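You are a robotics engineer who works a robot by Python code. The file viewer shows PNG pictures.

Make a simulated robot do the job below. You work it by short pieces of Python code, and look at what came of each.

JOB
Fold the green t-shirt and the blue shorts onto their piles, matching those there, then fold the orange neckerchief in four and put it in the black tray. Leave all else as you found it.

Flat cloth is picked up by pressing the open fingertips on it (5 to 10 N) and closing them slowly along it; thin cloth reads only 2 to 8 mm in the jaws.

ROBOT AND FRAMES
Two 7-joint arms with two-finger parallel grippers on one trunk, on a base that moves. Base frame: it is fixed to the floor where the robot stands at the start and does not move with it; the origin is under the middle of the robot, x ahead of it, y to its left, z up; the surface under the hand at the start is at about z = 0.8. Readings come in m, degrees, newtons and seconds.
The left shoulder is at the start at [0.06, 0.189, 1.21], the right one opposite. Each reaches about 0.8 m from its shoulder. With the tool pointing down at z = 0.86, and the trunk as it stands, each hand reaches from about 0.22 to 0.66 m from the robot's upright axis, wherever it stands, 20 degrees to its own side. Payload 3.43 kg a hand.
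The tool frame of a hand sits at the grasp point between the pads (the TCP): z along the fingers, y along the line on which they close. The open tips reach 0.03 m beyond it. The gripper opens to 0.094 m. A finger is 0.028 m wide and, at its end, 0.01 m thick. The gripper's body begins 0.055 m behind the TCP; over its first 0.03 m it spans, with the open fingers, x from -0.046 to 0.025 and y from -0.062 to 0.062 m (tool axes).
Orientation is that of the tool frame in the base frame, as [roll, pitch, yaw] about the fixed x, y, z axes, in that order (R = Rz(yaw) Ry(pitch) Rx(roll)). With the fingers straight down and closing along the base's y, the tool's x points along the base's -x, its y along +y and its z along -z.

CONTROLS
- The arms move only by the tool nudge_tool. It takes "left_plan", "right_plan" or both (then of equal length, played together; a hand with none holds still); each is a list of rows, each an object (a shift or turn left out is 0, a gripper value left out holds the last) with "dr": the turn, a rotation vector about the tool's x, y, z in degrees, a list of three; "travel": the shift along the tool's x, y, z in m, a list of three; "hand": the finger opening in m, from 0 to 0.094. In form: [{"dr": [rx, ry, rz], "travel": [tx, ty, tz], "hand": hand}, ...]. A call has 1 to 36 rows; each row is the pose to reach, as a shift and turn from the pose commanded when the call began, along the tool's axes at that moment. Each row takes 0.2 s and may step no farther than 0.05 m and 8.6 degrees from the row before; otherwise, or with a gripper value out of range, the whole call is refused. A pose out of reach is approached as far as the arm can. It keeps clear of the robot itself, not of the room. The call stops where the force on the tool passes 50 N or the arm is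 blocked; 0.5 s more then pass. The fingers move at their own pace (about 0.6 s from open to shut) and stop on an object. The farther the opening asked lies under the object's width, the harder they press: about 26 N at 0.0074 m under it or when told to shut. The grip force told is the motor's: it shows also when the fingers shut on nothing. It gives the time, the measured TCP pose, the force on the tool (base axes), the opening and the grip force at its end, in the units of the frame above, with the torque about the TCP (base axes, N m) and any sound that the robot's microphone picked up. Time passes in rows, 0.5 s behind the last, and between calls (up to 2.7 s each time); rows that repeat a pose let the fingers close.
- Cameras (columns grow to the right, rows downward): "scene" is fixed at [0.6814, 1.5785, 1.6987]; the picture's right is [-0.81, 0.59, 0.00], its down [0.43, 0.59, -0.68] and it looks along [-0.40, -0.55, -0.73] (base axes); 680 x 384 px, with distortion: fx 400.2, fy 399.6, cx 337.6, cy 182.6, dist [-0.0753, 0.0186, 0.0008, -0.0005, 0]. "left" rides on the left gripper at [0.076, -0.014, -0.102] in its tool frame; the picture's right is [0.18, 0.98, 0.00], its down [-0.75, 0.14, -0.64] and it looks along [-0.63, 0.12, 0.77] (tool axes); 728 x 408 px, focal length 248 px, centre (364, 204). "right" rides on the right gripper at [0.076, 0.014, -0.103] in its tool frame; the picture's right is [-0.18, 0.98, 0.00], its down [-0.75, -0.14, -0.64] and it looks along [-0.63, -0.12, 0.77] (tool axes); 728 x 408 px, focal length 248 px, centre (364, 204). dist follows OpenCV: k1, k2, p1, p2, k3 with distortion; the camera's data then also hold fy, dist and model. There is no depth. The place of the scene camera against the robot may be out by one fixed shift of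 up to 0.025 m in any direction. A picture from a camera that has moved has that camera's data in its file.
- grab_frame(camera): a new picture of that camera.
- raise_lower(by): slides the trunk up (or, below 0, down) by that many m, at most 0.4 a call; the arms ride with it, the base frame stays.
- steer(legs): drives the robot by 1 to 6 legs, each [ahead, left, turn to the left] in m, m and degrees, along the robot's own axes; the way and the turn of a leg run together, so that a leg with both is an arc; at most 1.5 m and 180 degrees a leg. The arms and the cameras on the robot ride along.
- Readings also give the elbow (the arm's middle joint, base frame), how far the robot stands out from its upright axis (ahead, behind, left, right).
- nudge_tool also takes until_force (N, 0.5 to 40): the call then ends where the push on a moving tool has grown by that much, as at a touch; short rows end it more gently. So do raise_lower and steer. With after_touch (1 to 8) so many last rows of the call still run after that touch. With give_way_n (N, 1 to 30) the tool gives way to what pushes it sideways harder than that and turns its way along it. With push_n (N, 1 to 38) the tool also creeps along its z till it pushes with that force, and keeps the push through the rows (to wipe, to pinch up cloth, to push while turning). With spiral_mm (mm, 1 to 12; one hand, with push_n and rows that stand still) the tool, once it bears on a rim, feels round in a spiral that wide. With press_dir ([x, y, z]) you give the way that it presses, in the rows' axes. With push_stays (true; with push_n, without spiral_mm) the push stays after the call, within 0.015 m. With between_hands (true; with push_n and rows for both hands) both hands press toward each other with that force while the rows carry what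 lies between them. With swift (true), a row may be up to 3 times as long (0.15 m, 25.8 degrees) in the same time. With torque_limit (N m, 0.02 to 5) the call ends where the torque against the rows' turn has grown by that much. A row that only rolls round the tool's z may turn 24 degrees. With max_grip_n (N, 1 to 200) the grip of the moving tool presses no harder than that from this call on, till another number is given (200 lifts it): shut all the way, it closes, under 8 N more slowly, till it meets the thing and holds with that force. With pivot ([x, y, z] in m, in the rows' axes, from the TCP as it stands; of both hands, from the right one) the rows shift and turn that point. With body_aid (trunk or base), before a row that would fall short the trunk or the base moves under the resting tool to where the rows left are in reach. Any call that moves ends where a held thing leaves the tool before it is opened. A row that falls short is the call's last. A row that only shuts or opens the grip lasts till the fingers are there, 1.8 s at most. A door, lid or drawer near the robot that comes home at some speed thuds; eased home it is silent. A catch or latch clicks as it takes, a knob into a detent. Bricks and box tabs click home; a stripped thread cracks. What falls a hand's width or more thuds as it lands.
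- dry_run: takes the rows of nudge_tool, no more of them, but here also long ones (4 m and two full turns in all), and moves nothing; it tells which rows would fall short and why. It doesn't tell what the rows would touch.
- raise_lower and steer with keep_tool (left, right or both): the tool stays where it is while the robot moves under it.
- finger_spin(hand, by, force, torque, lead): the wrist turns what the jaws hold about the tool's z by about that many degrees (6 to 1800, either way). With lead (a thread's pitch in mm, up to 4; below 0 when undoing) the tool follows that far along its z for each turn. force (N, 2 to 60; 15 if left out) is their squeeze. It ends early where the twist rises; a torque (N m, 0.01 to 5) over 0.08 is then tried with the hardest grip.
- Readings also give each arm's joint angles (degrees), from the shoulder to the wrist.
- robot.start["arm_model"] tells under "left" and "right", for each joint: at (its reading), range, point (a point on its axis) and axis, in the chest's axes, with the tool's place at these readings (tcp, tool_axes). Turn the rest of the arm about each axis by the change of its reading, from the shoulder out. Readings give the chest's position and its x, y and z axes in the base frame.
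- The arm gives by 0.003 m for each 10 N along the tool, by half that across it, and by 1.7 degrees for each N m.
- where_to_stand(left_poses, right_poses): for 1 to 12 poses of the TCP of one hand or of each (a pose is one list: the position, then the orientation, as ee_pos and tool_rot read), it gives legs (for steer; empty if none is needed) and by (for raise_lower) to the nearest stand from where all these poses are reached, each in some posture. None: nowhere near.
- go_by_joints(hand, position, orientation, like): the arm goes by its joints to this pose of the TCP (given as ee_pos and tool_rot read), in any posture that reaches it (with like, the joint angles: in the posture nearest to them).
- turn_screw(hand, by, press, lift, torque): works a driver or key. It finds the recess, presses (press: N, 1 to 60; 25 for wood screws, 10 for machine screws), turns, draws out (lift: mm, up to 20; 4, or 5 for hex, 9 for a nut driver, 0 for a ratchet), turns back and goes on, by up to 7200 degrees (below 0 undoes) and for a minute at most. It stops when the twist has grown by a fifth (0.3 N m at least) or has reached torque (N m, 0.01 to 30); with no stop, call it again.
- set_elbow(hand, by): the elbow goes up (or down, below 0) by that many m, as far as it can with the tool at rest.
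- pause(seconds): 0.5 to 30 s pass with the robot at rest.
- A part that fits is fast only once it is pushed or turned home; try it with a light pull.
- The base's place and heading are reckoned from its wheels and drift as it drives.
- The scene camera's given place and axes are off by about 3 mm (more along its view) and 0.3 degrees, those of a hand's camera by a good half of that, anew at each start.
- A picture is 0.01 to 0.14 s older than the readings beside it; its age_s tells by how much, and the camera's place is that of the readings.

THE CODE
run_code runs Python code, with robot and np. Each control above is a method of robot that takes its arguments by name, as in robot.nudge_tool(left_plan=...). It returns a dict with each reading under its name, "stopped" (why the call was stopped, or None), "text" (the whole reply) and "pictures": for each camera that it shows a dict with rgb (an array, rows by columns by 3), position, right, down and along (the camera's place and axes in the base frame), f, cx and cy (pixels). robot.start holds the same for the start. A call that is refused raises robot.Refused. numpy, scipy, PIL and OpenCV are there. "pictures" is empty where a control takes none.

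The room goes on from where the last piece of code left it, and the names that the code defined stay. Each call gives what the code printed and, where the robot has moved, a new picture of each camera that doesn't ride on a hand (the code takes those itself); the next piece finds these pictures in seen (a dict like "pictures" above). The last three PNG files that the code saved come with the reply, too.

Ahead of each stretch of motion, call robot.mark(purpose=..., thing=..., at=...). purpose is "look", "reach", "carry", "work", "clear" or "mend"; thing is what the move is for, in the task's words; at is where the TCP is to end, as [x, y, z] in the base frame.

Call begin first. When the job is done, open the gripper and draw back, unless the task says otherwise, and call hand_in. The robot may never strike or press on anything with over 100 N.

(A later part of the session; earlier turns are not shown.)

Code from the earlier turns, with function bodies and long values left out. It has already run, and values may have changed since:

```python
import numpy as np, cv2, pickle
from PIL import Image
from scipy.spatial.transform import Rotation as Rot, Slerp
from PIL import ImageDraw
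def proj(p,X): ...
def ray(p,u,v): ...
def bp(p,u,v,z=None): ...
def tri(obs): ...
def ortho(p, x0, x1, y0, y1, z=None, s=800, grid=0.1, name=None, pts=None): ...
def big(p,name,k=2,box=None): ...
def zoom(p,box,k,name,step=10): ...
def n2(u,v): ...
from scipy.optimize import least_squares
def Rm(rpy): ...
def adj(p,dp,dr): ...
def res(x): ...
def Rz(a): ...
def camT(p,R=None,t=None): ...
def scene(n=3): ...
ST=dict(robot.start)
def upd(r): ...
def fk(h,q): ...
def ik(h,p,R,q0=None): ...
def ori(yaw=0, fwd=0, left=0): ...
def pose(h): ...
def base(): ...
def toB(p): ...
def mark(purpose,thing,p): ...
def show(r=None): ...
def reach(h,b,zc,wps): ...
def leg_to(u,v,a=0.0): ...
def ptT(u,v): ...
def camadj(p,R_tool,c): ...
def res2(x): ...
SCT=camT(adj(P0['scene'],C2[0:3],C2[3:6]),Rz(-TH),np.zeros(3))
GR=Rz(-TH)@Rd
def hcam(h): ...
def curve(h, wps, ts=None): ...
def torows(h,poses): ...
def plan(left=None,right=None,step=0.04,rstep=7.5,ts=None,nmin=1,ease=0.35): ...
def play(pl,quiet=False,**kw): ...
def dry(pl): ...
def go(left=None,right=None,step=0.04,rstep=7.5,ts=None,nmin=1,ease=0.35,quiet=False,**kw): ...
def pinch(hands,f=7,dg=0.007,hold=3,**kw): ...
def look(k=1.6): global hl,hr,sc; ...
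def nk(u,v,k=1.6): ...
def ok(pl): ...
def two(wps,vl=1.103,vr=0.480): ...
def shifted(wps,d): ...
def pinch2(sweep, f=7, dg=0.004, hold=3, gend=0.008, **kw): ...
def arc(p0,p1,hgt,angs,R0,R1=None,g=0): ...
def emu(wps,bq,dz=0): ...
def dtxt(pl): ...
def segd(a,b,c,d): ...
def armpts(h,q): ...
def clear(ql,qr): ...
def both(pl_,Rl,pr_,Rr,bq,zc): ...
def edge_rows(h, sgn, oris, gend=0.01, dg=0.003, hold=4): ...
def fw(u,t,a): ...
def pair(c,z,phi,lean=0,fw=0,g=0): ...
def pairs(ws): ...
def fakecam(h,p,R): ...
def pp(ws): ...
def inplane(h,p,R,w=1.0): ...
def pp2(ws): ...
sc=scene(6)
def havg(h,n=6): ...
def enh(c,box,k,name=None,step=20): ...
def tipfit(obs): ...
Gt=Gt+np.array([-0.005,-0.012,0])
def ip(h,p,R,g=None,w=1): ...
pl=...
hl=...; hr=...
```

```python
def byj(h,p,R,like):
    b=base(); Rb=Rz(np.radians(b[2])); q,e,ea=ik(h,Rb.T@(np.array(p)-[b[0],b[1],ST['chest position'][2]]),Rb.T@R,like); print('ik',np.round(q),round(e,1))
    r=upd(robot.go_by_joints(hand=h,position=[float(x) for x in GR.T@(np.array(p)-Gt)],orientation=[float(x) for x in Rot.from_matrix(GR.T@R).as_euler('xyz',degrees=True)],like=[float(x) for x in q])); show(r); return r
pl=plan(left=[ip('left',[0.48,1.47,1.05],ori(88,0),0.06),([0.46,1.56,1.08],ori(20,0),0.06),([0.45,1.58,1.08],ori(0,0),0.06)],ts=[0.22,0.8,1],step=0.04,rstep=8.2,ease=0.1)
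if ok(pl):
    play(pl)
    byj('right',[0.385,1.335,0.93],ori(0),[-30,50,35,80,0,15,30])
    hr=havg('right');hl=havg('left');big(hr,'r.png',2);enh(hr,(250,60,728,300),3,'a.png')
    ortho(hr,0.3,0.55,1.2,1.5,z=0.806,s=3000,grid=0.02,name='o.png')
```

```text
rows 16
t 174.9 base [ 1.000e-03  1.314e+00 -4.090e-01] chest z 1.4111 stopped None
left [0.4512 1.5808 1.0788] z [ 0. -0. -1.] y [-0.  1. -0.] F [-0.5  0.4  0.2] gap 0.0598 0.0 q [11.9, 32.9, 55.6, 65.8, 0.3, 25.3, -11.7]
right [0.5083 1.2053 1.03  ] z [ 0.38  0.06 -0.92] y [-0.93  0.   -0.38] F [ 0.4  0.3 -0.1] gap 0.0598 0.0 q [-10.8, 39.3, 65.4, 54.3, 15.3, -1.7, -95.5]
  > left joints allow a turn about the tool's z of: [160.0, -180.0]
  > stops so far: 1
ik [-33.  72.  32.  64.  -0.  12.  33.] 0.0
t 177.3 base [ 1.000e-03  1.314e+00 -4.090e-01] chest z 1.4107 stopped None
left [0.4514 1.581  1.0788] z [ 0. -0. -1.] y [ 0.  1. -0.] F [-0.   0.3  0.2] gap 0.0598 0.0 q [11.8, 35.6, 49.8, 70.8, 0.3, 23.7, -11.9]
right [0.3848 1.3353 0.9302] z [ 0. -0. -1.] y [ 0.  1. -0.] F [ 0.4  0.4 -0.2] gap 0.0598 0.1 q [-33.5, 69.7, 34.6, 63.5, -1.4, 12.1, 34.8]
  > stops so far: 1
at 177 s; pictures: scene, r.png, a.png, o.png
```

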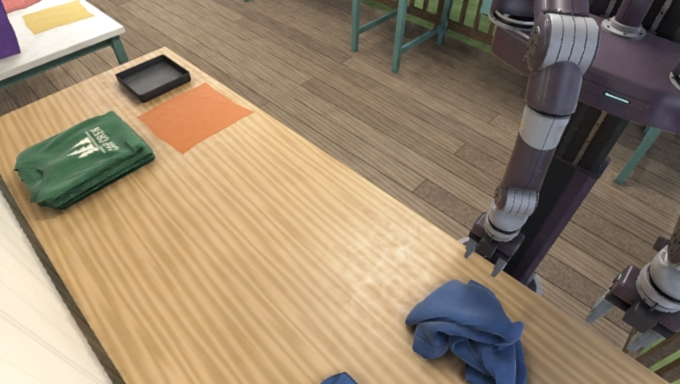

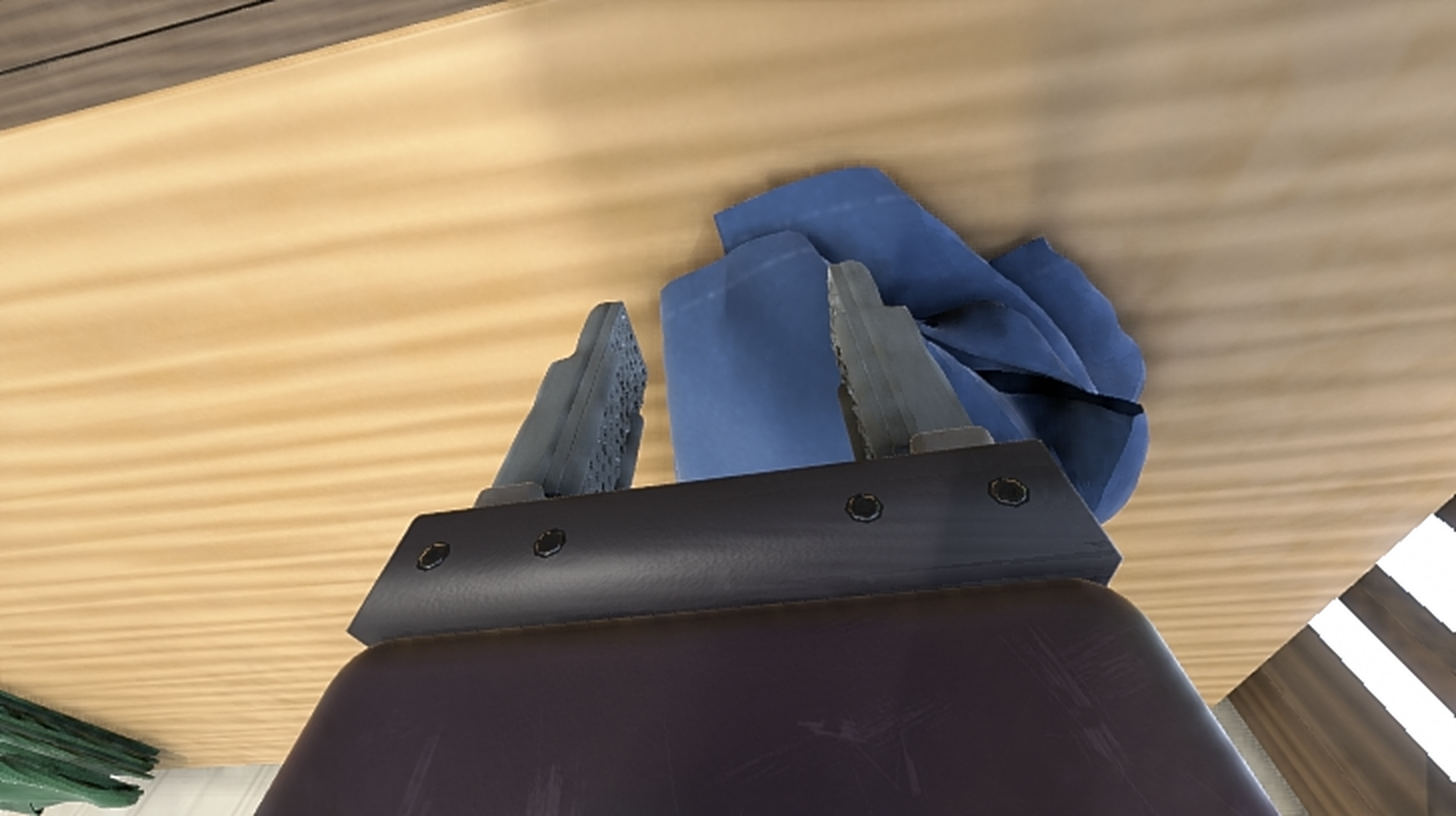

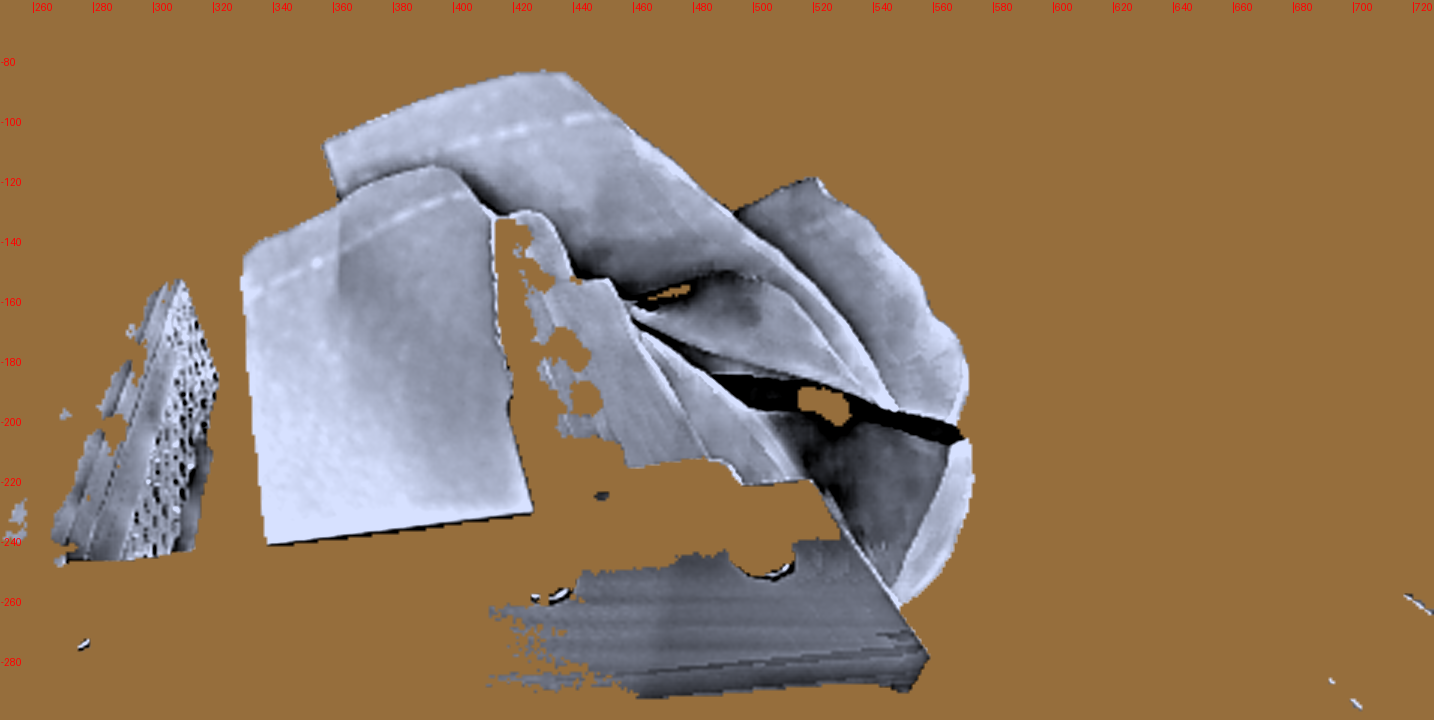

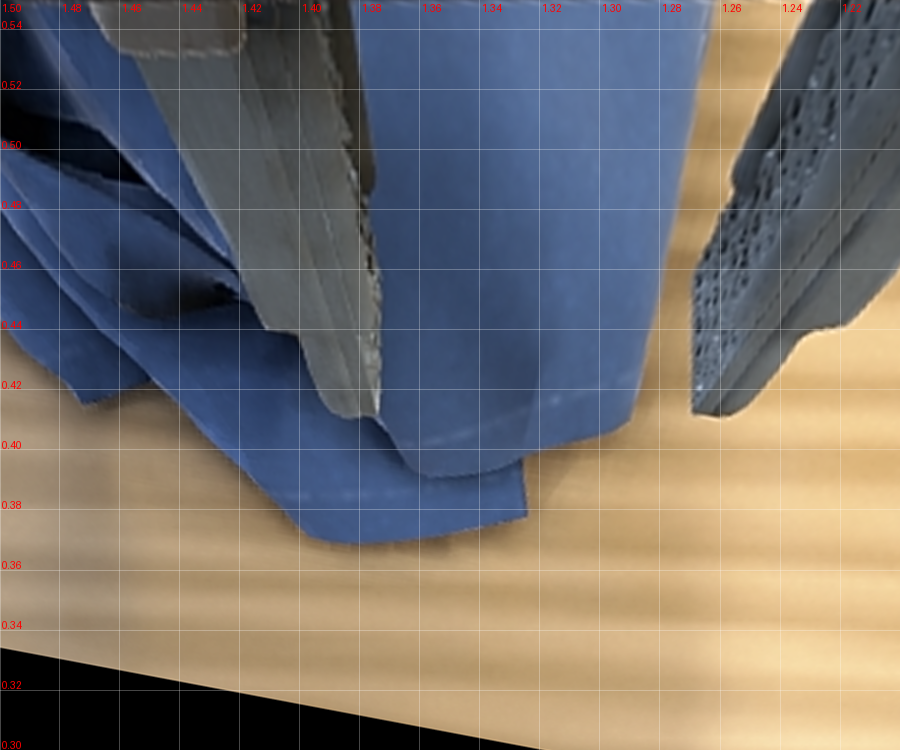

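```python
pl=plan(right=[([0.373,1.342,0.875],ori(0,0,3),0.046),([0.373,1.342,0.8365],ori(0,0,3),0.046)],step=0.02,ease=0.7)
if ok(pl):
    play(pl)
    tl=lambda g: min(8,max(3,np.degrees(np.arcsin(0.003/(g+0.01)))))
    pl={'right':edge_rows('right',1,lambda g:ori(0,0,tl(g)),gend=0.008)}
    if ok(pl):
        play(pl,push_n=8);hr=hcam('right');big(hr,'r.png',2)
```

```text
rows 8
t 179.2 base [ 1.000e-03  1.314e+00 -4.090e-01] chest z 1.4107 stopped None
left [0.4516 1.581  1.0787] z [ 0. -0. -1.] y [ 0.  1. -0.] F [-0.   0.4  0.3] gap 0.0598 0.2 q [11.8, 35.6, 49.8, 70.7, 0.3, 23.7, -11.9]
right [0.3729 1.3421 0.8368] z [-0.    0.05 -1.  ] y [-0.    1.    0.05] F [ 0.6  0.5 -0.1] gap 0.0458 0.0 q [-33.8, 90.9, 29.9, 46.0, 13.2, 11.9, 20.3]
  > right joints allow a turn about the tool's z of: [160.0, -200.0]
  > stops so far: 1
rows 19
t 183.2 base [ 1.000e-03  1.314e+00 -4.090e-01] chest z 1.4109 stopped None
left [0.4513 1.5806 1.079 ] z [ 0. -0. -1.] y [ 0.  1. -0.] F [-0.7  0.2  0.3] gap 0.0598 0.2 q [11.8, 35.7, 49.7, 70.7, 0.3, 23.7, -11.9]
right [0.3734 1.3585 0.8345] z [ 0.    0.13 -0.99] y [0.01 0.99 0.13] F [-0.6 -3.4  9.3] gap 0.0088 25.7 q [-33.9, 90.0, 36.2, 37.9, 29.4, 13.0, 5.3]
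  > right joints allow a turn about the tool's z of: [200.0, -190.0]
  > stops so far: 1
at 183 s; pictures: scene, r.png
```

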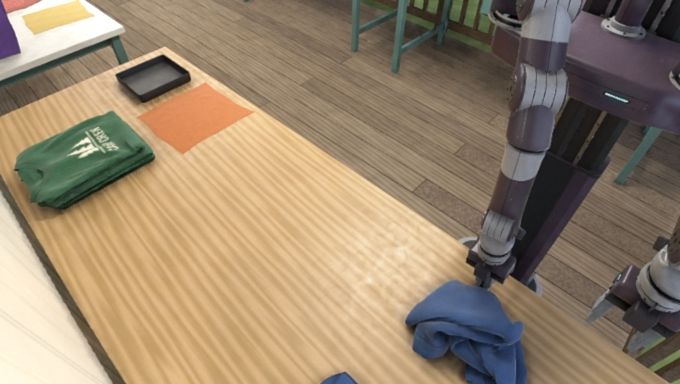

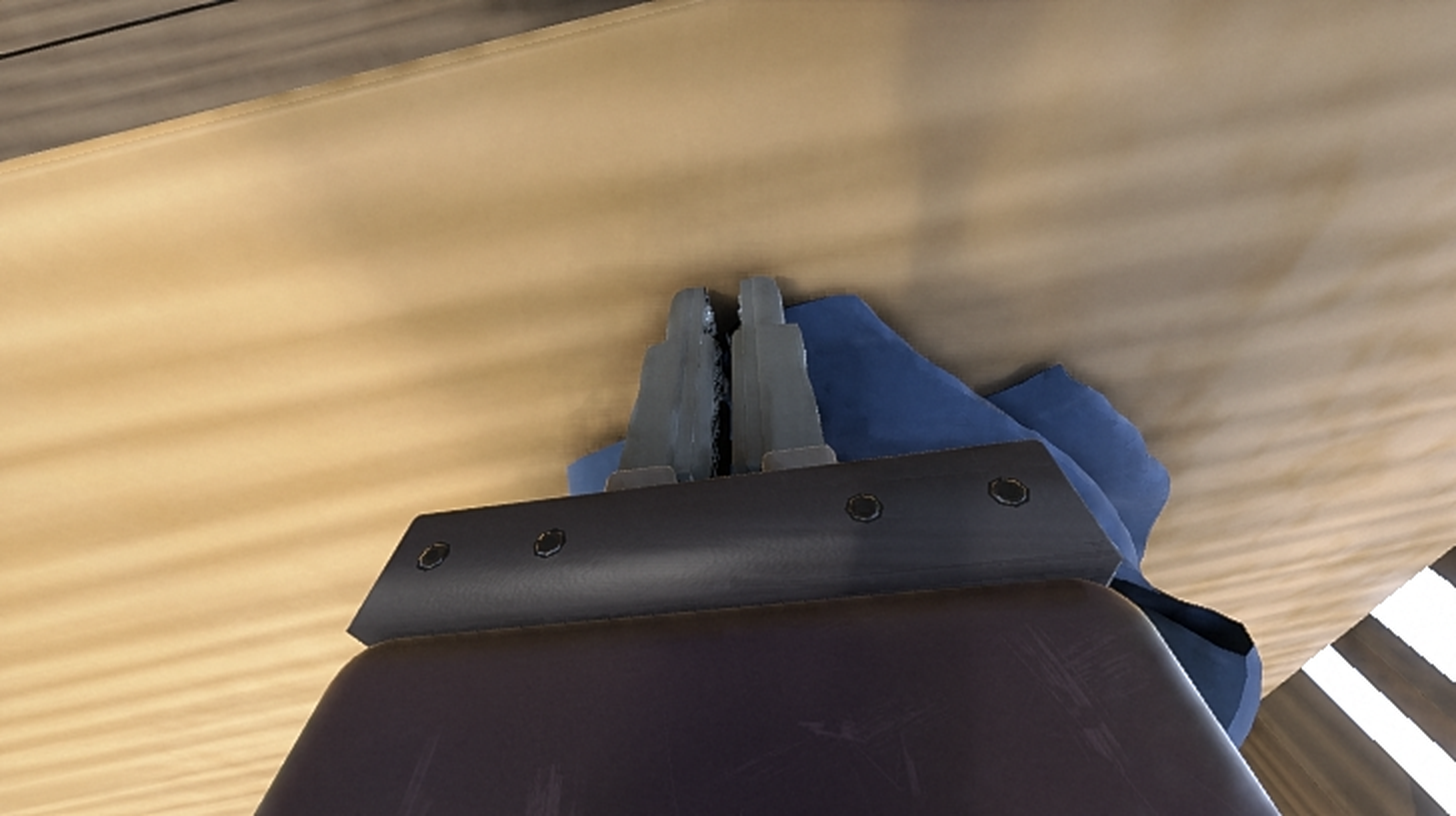

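```python
mark('carry','blue shorts',[0.53,1.0,1.56])
def az(h,p,t):  # lean t degrees away from the shoulder, closing across the arm's plane
    b=base(); sh=np.array([b[0],b[1]])+Rz(np.radians(b[2]))[:2,:2]@[0.059,0.1888 if h=='left' else -0.1888]
    d=np.array(p[:2])-sh; a=np.arctan2(d[1],d[0]); return Rz(a)@ori(0,t)@Rot.from_rotvec([0,0,a]).as_matrix()
W=[([0.40,1.345,0.92],0),([0.46,1.29,1.10],3),([0.51,1.16,1.35],22),([0.53,1.02,1.56],52)]
pl=plan(right=[(p,az('right',p,t),0) for p,t in W],step=0.035,ease=0.5)
if ok(pl):
    play(pl);look(2)
```

```text
rows 36
t 191.5 base [ 1.000e-03  1.314e+00 -4.090e-01] chest z 1.4108 stopped None
left [0.4513 1.5799 1.079 ] z [ 0. -0. -1.] y [ 0.  1. -0.] F [-0.4  0.2  0.4] gap 0.0598 0.0 q [11.8, 35.6, 49.7, 70.7, 0.3, 23.7, -11.9]
right [0.5322 1.0159 1.5543] z [ 0.77 -0.16 -0.62] y [ 0.07  0.98 -0.16] F [ 0.7  0.5 -2.8] gap 0.0026 9.3 q [13.2, -5.4, 16.8, 93.4, 3.6, 23.4, -16.3]
  > right joints allow a turn about the tool's z of: [180.0, -150.0]
  > stops so far: 1
at 194 s; pictures: scene, l.png, r.png, s.png
```

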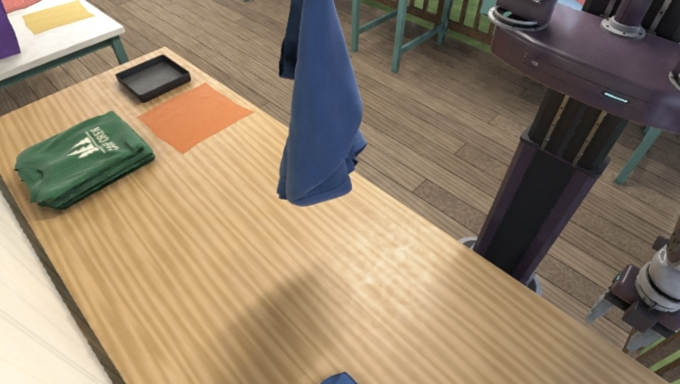

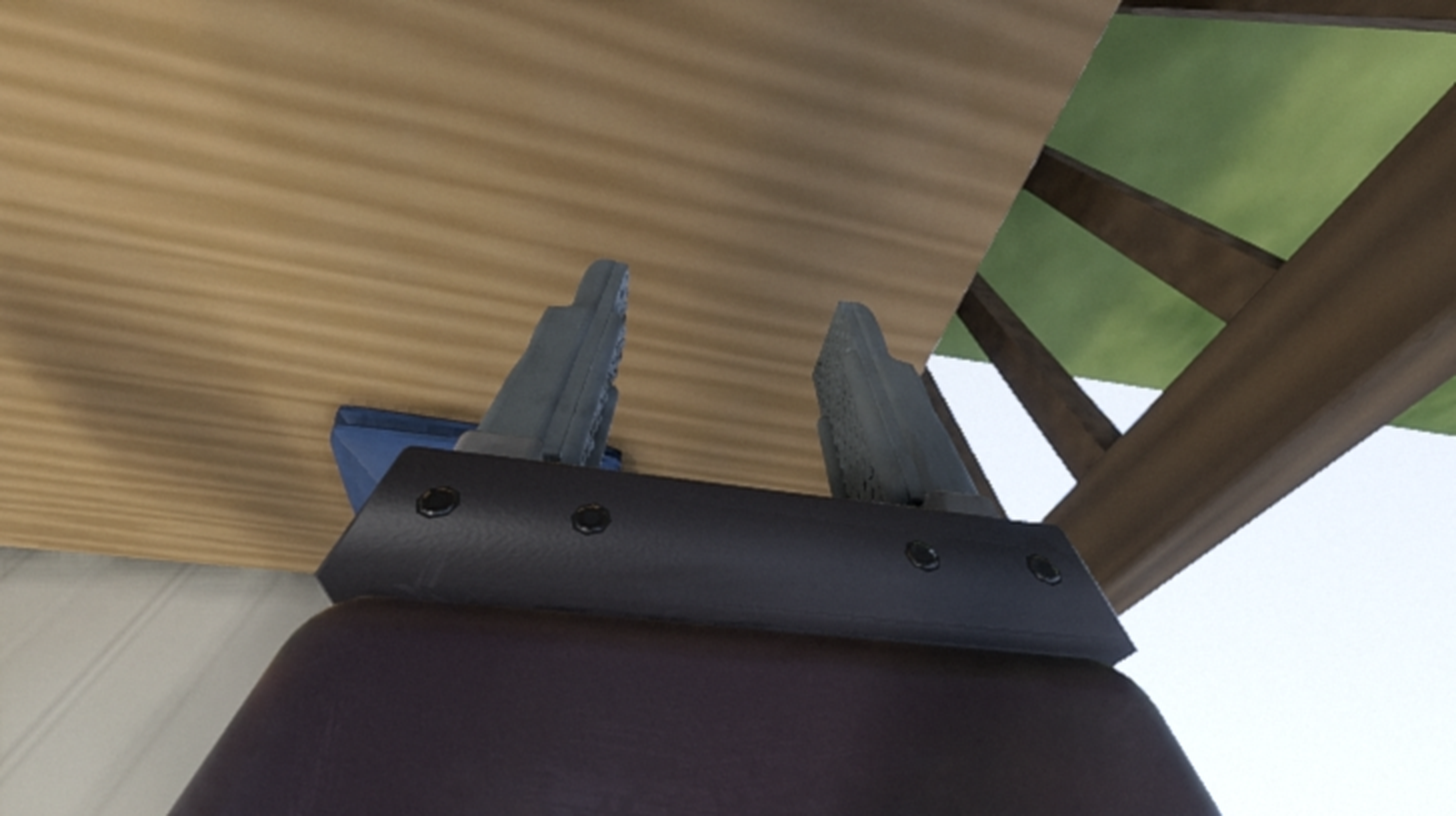

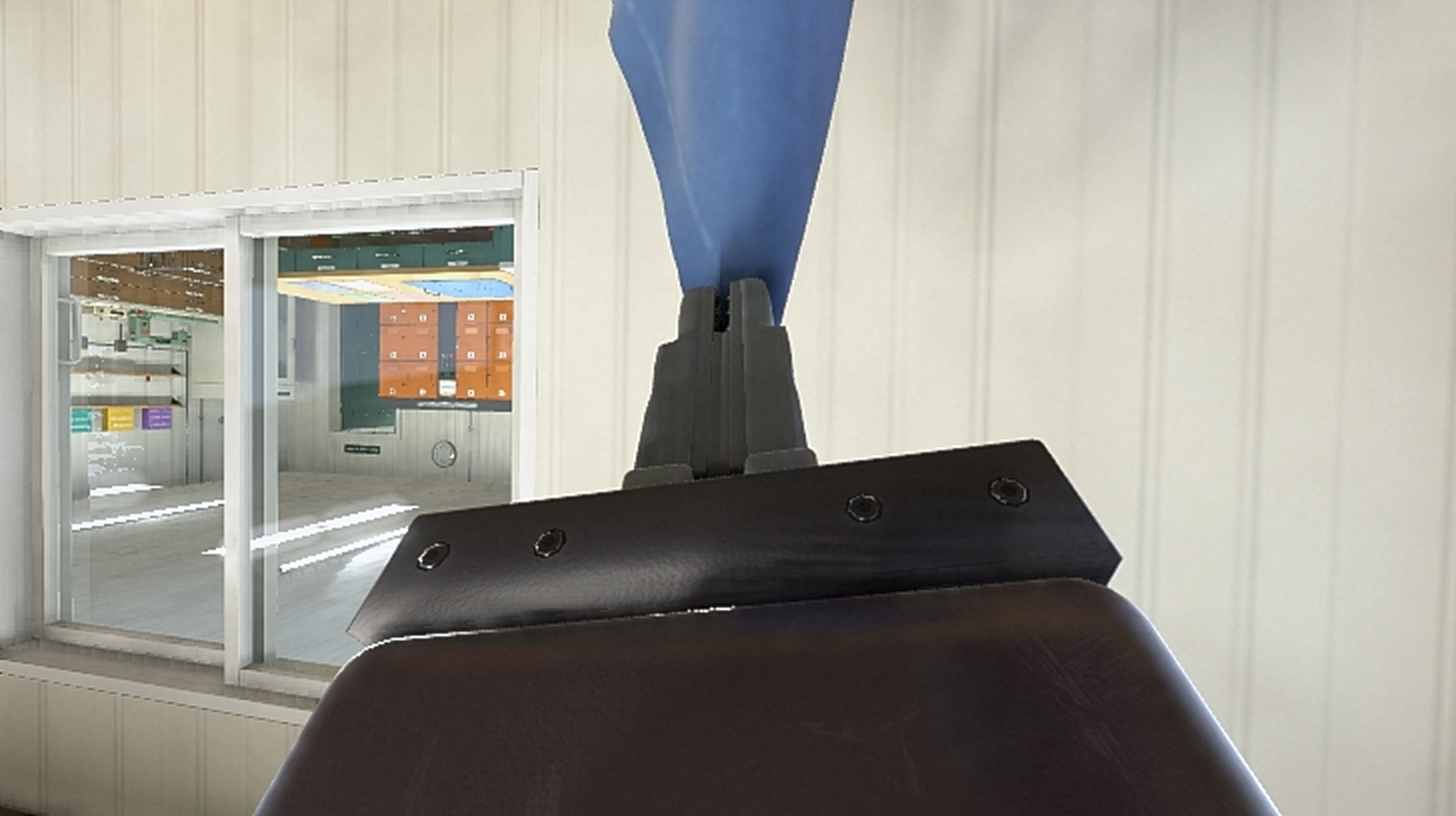

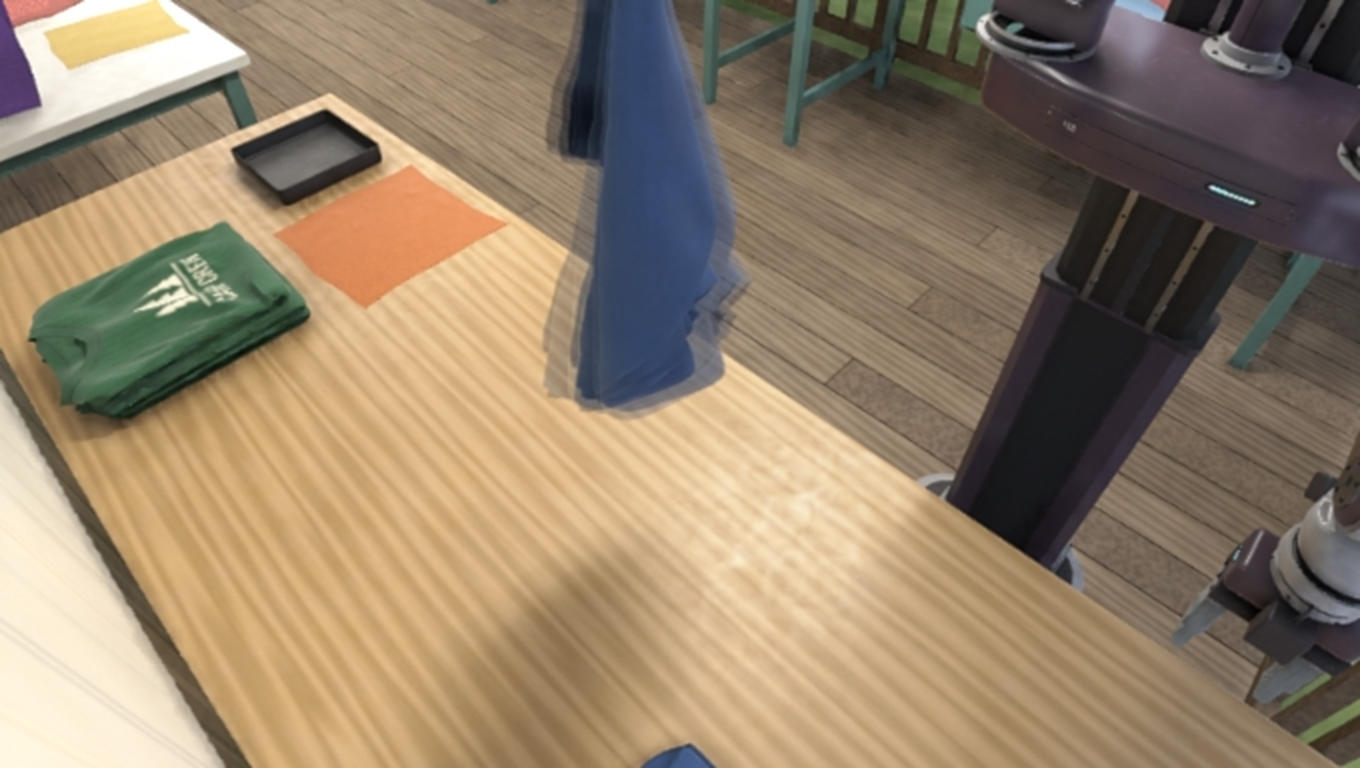

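```python
sc=scene(1); big(sc,'a.png',6,(250,0,400,220)); enh(sc,(250,0,400,220),6,'b.png')
print(ST['clock'])
```

```text
191.5
at 197 s; pictures: a.png, b.png
```

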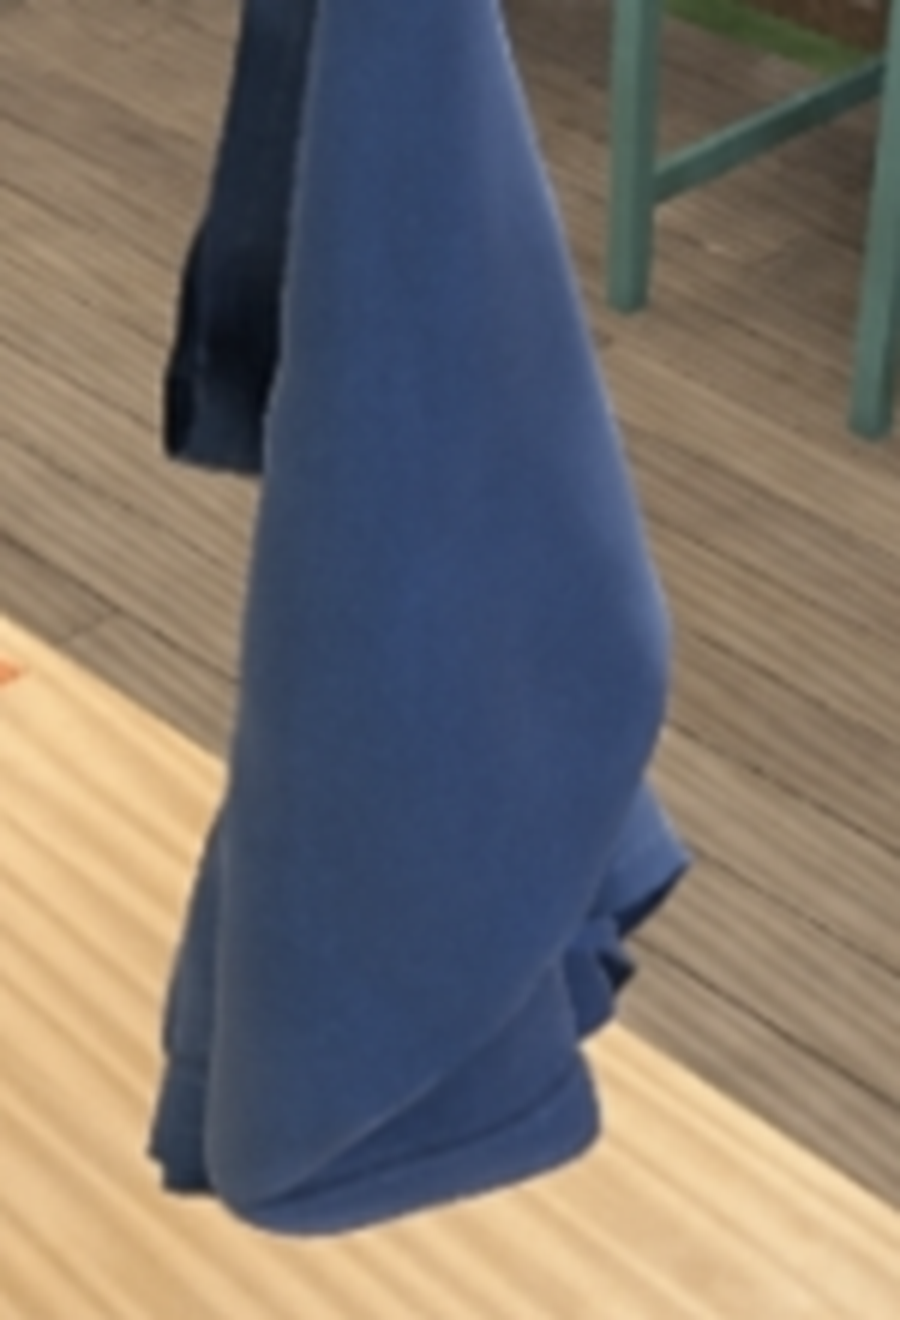

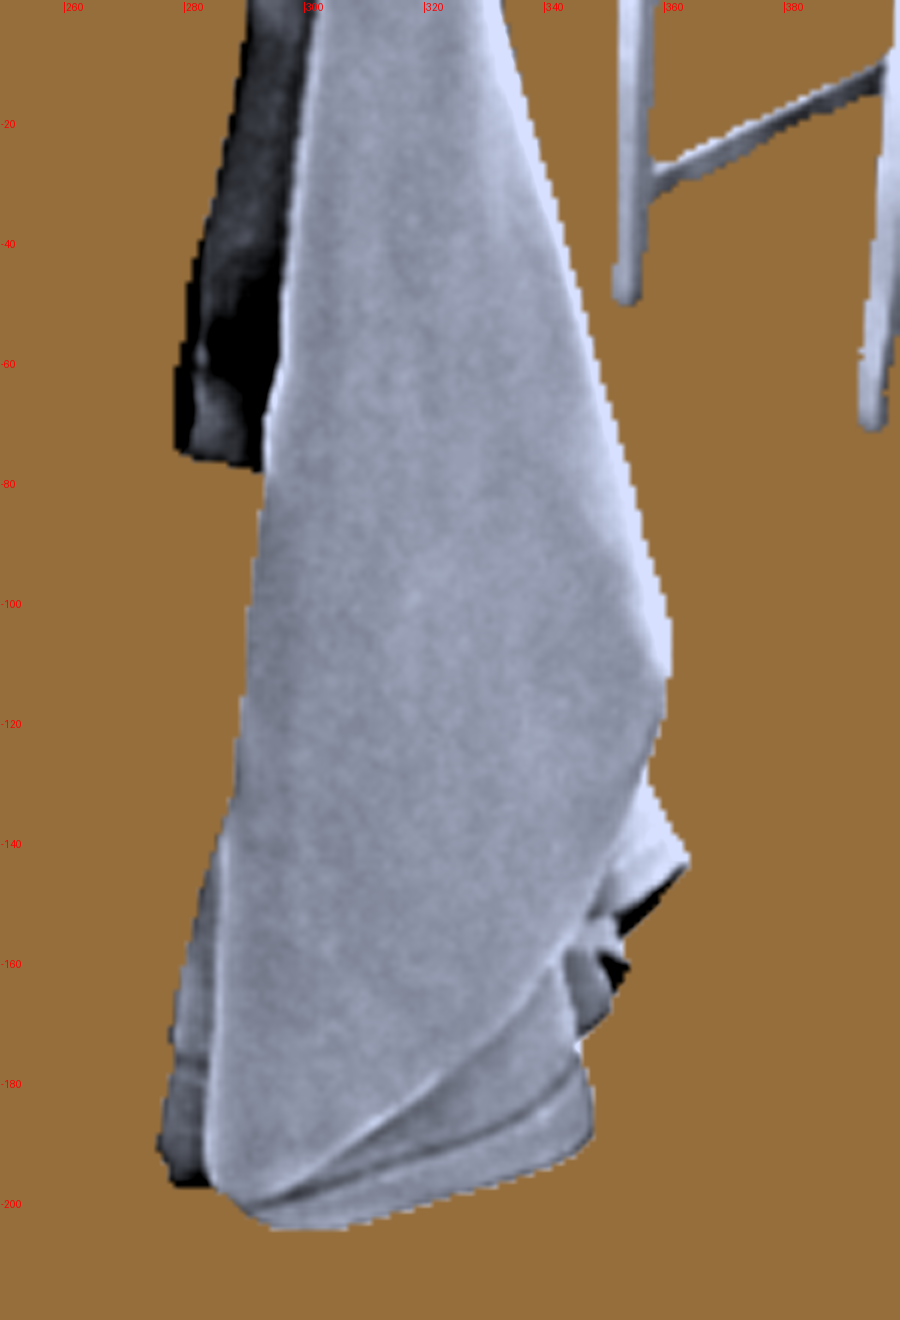

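```python
d=ray(sc,300,204); print([np.round(sc['position']+d*(u-sc['position'][0])/d[0],3) for u in(0.56,0.60,0.64)])
r=upd(robot.steer(legs=[leg_to(0.07,0.95,0)],keep_tool='right'));show(r)
sc=scene(1); big(sc,'a.png',4,(200,0,500,260))
```

```text
[array([0.56 , 0.916, 0.923]), array([0.6  , 0.968, 1.   ]), array([0.64 , 1.019, 1.077])]
t 203.8 base [ 0.056  1.028 -0.209] chest z 1.4107 stopped None
left [0.5043 1.2975 1.079 ] z [ 0. -0. -1.] y [-0.  1. -0.] F [-0.1  0.2  0.1] gap 0.0598 0.1 q [11.8, 35.6, 49.7, 70.7, 0.3, 23.7, -11.9]
right [0.5312 1.0165 1.5553] z [ 0.77 -0.16 -0.62] y [ 0.08  0.98 -0.16] F [ 0.5  0.  -2.8] gap 0.0026 9.5 q [-39.3, -7.3, 24.3, 86.0, -51.3, 51.7, 63.3]
  > stops so far: 1
  > cut short: leg 1
at 205 s; pictures: scene, a.png
```

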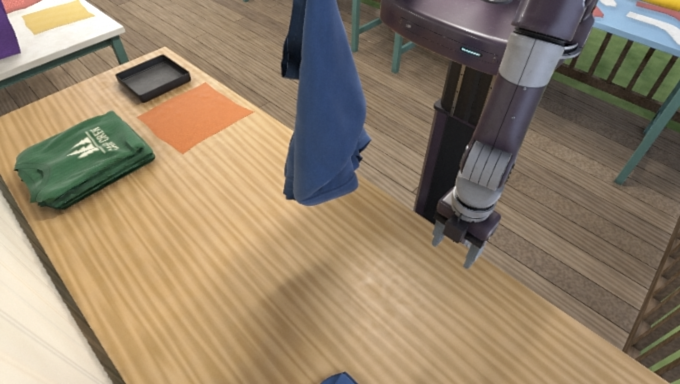

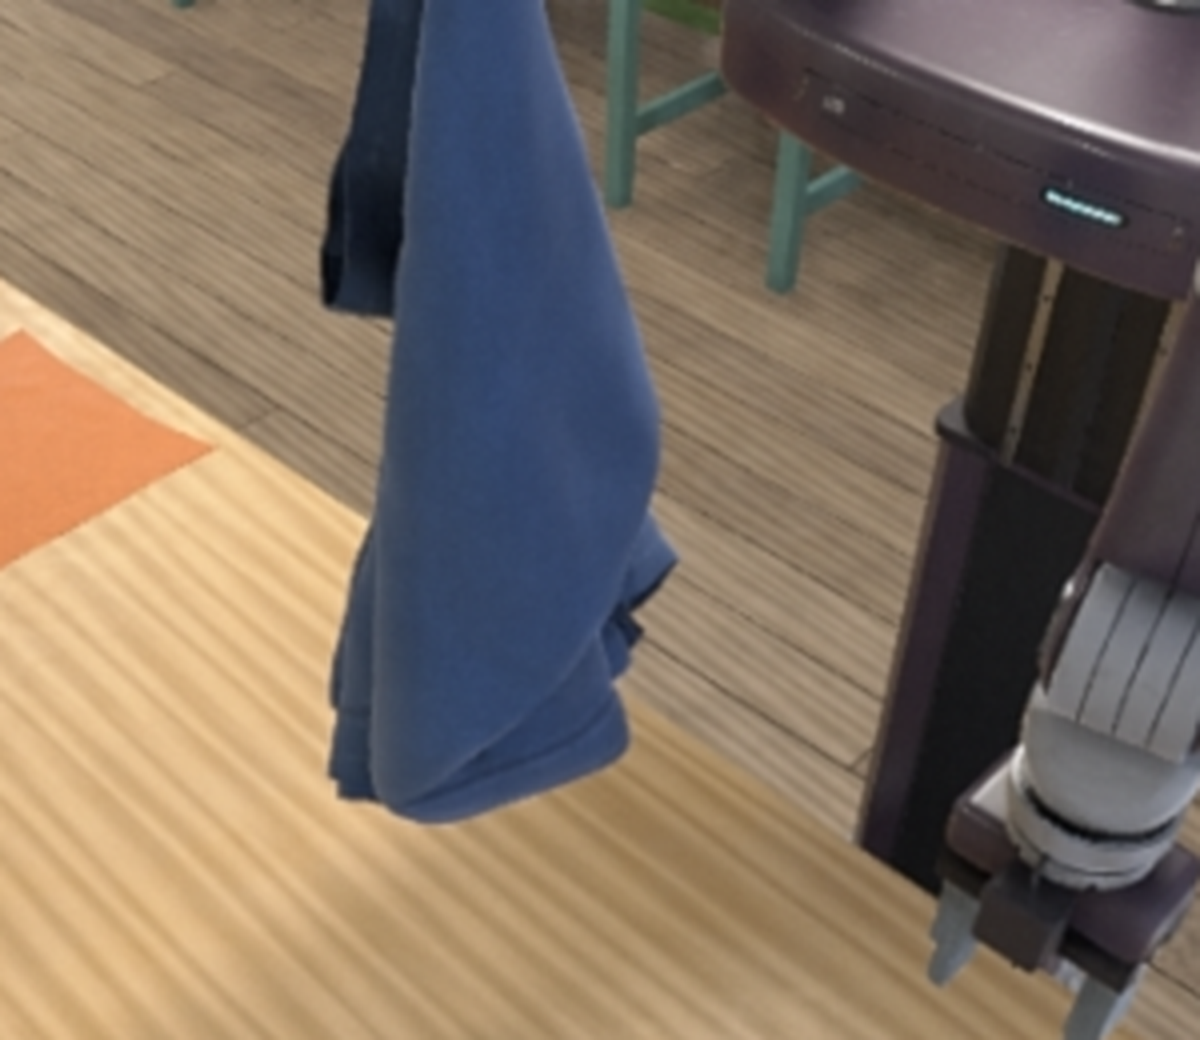

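```python
mark('carry','blue shorts',[0.53,0.52,0.89])
W=[([0.535,1.03,1.43],30),([0.535,0.97,1.33],18),([0.535,0.74,1.11],12),([0.53,0.53,0.92],26)]
pl=plan(right=[(p,az('right',p,t),0) for p,t in W],step=0.035,ease=0.4)
if ok(pl):
    play(pl);look(2);ortho(sc,0.28,1.0,0.35,1.3,s=1300,z=0.815,grid=0.05,name='o.png')
```

```text
rows 36
t 213.1 base [ 0.056  1.028 -0.209] chest z 1.4147 stopped None
left [0.5045 1.2958 1.0793] z [ 0.  0. -1.] y [-0.  1. -0.] F [-0.2  0.2  0.2] gap 0.0598 0.0 q [11.8, 35.4, 51.7, 68.8, 0.3, 23.9, -11.9]
right [0.53   0.5301 0.9179] z [ 0.35 -0.26 -0.9 ] y [ 0.05  0.96 -0.26] F [ 0.2  1.1 -0.7] gap 0.0026 9.6 q [36.7, 80.4, 39.4, 34.5, -26.6, -0.4, -10.1]
  > right joints allow a turn about the tool's z of: [360.0, -300.0]
  > stops so far: 1
at 213 s; pictures: scene, r.png, s.png, o.png
```

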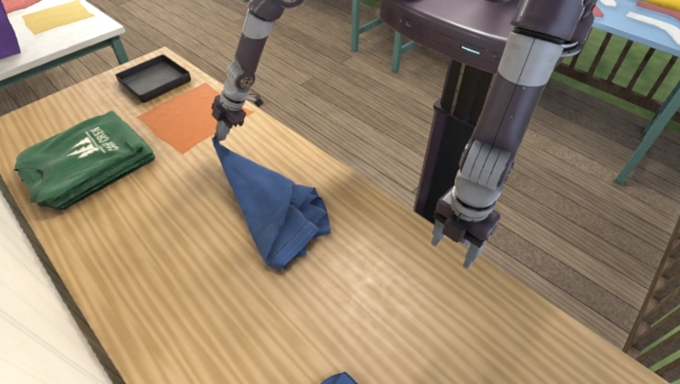

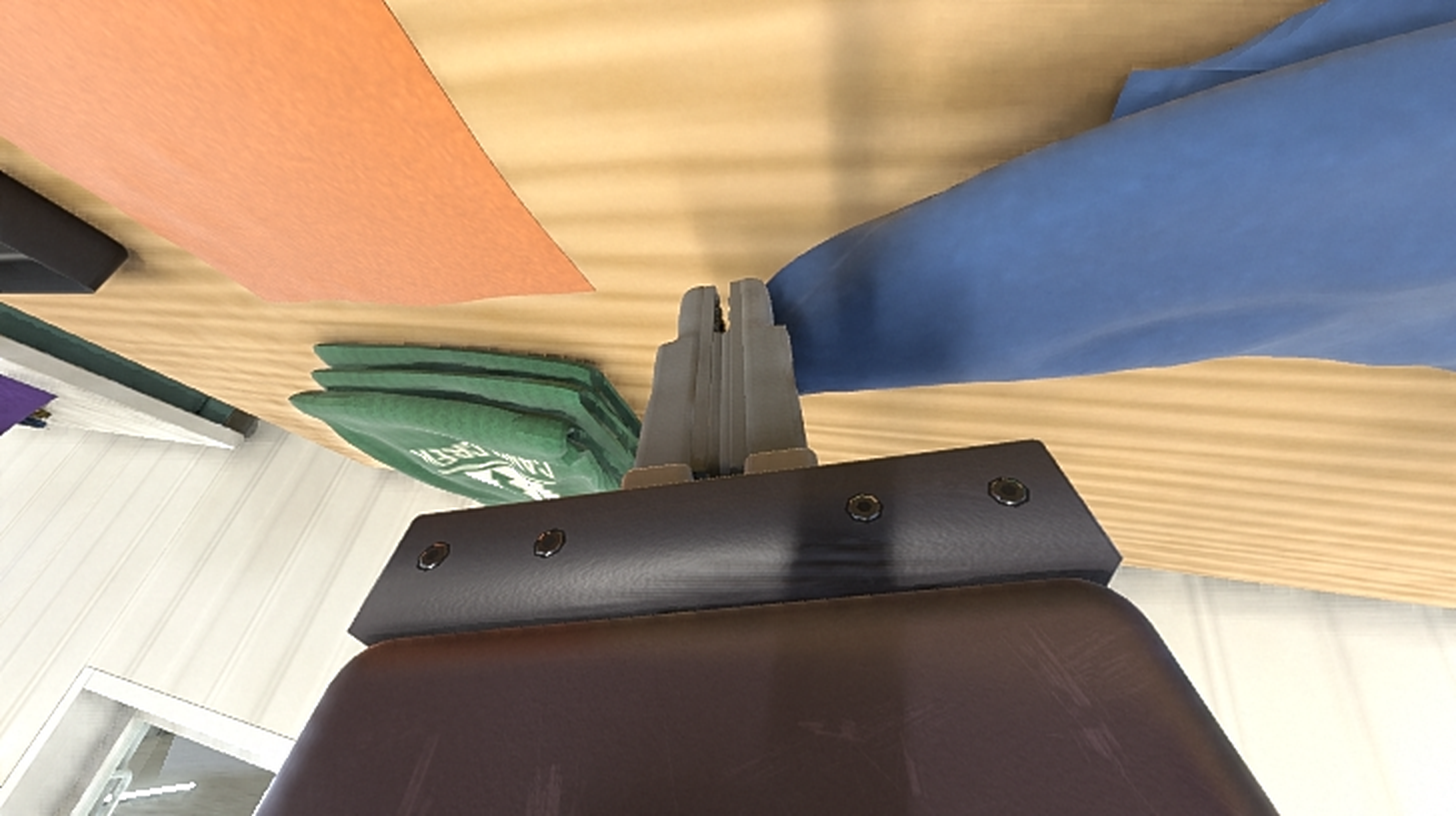

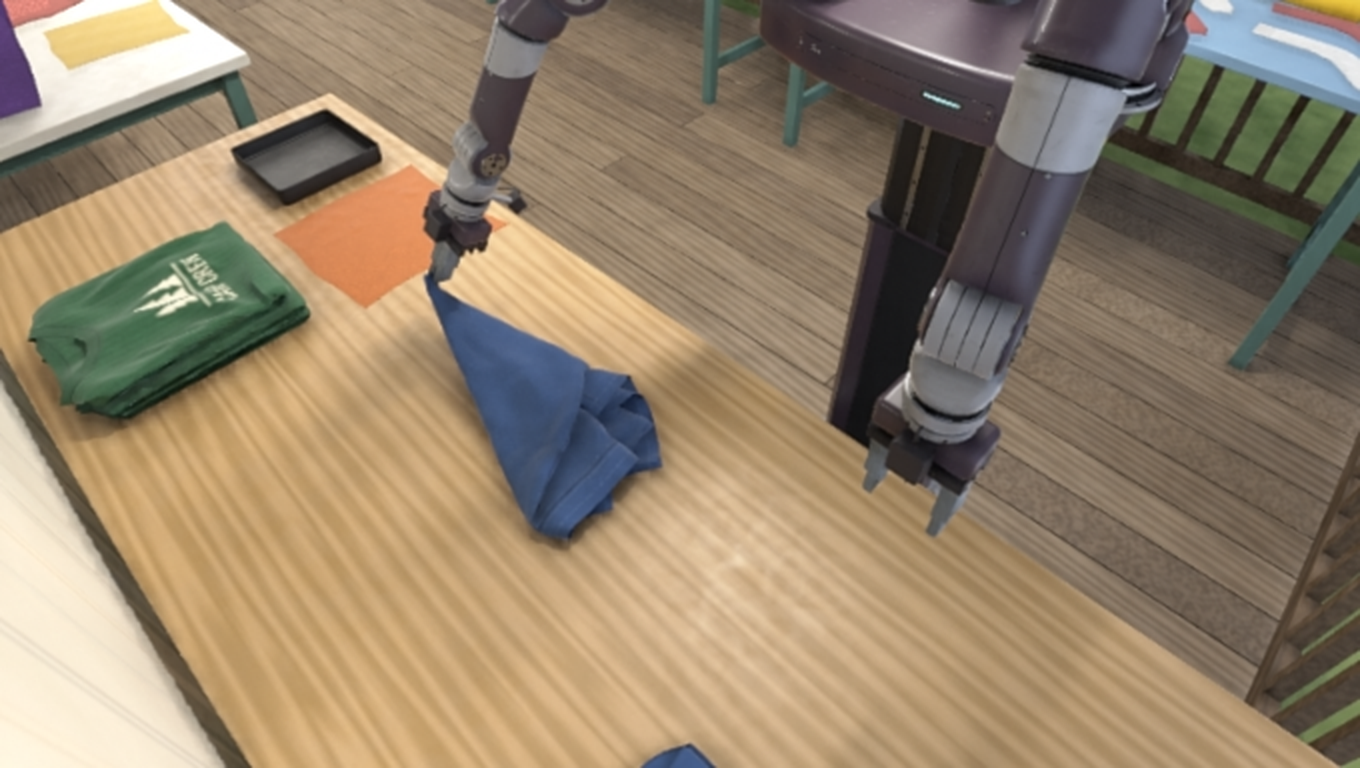

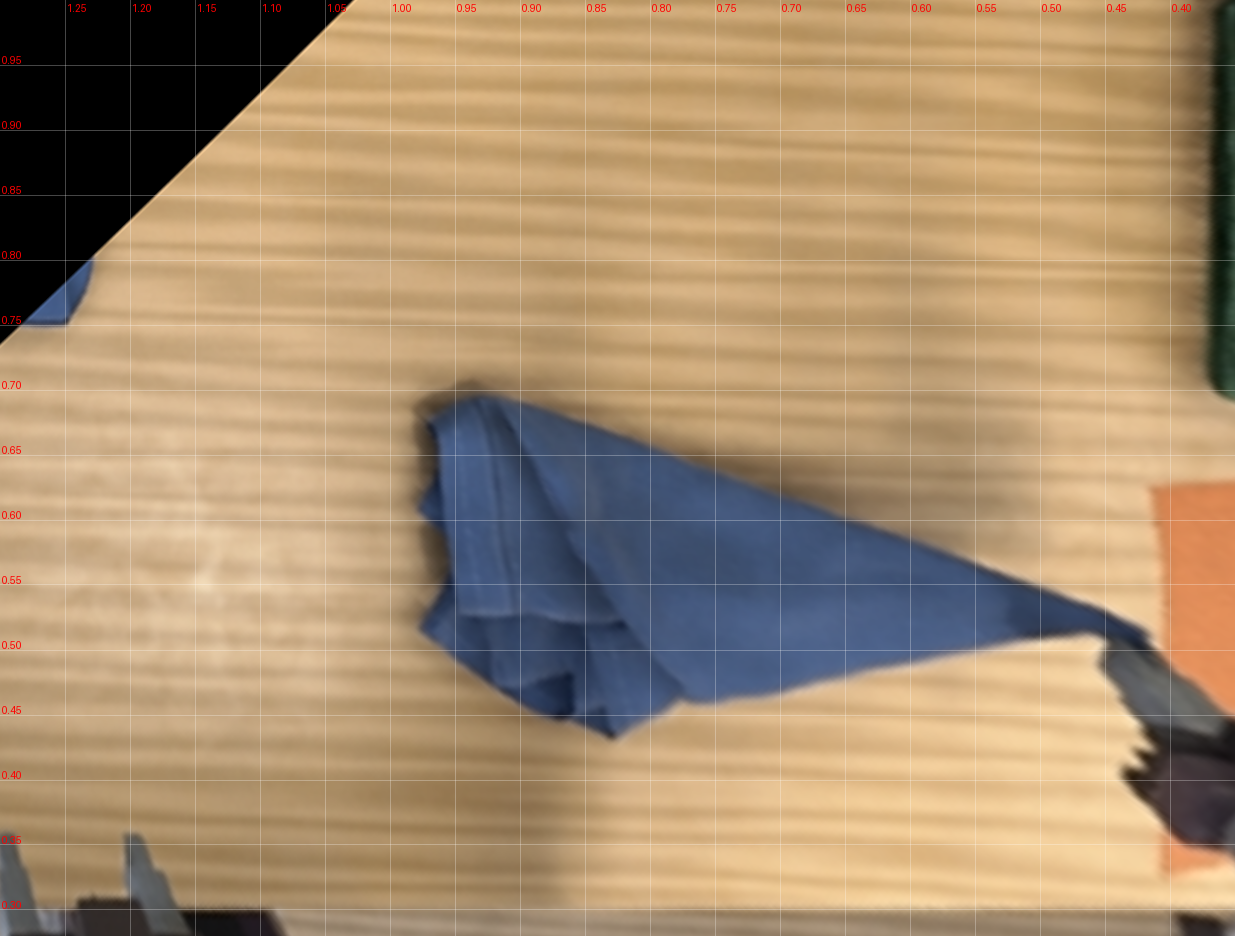

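```python
mark('reach','blue shorts',[0.56,0.95,0.85])
pl=plan(left=[([0.56,1.0,0.95],ori(-90),0.06)],step=0.04,rstep=8.2,ease=0.3)
if ok(pl):
    play(pl);hl=havg('left');big(hl,'l.png',2);enh(hl,(100,100,640,330),2,'a.png')
    sc=scene(5);enh(sc,(250,170,345,280),11,'b.png',10)
```

```text
rows 15
t 217.4 base [ 0.056  1.028 -0.209] chest z 1.4147 stopped None
left [0.5602 1.0006 0.9501] z [ 0. -0. -1.] y [ 1. -0.  0.] F [-0.1  0.3  0. ] gap 0.0598 0.1 q [-25.8, 83.7, 25.5, 32.6, -0.2, 37.9, -64.1]
right [0.5303 0.5288 0.9184] z [ 0.35 -0.26 -0.9 ] y [ 0.05  0.96 -0.26] F [ 0.6  0.9 -0.9] gap 0.0026 9.5 q [36.8, 80.0, 40.2, 33.9, -26.6, -0.3, -10.1]
  > left joints allow a turn about the tool's z of: [100.0, -230.0]
  > stops so far: 1
at 217 s; pictures: scene, l.png, a.png, b.png
```

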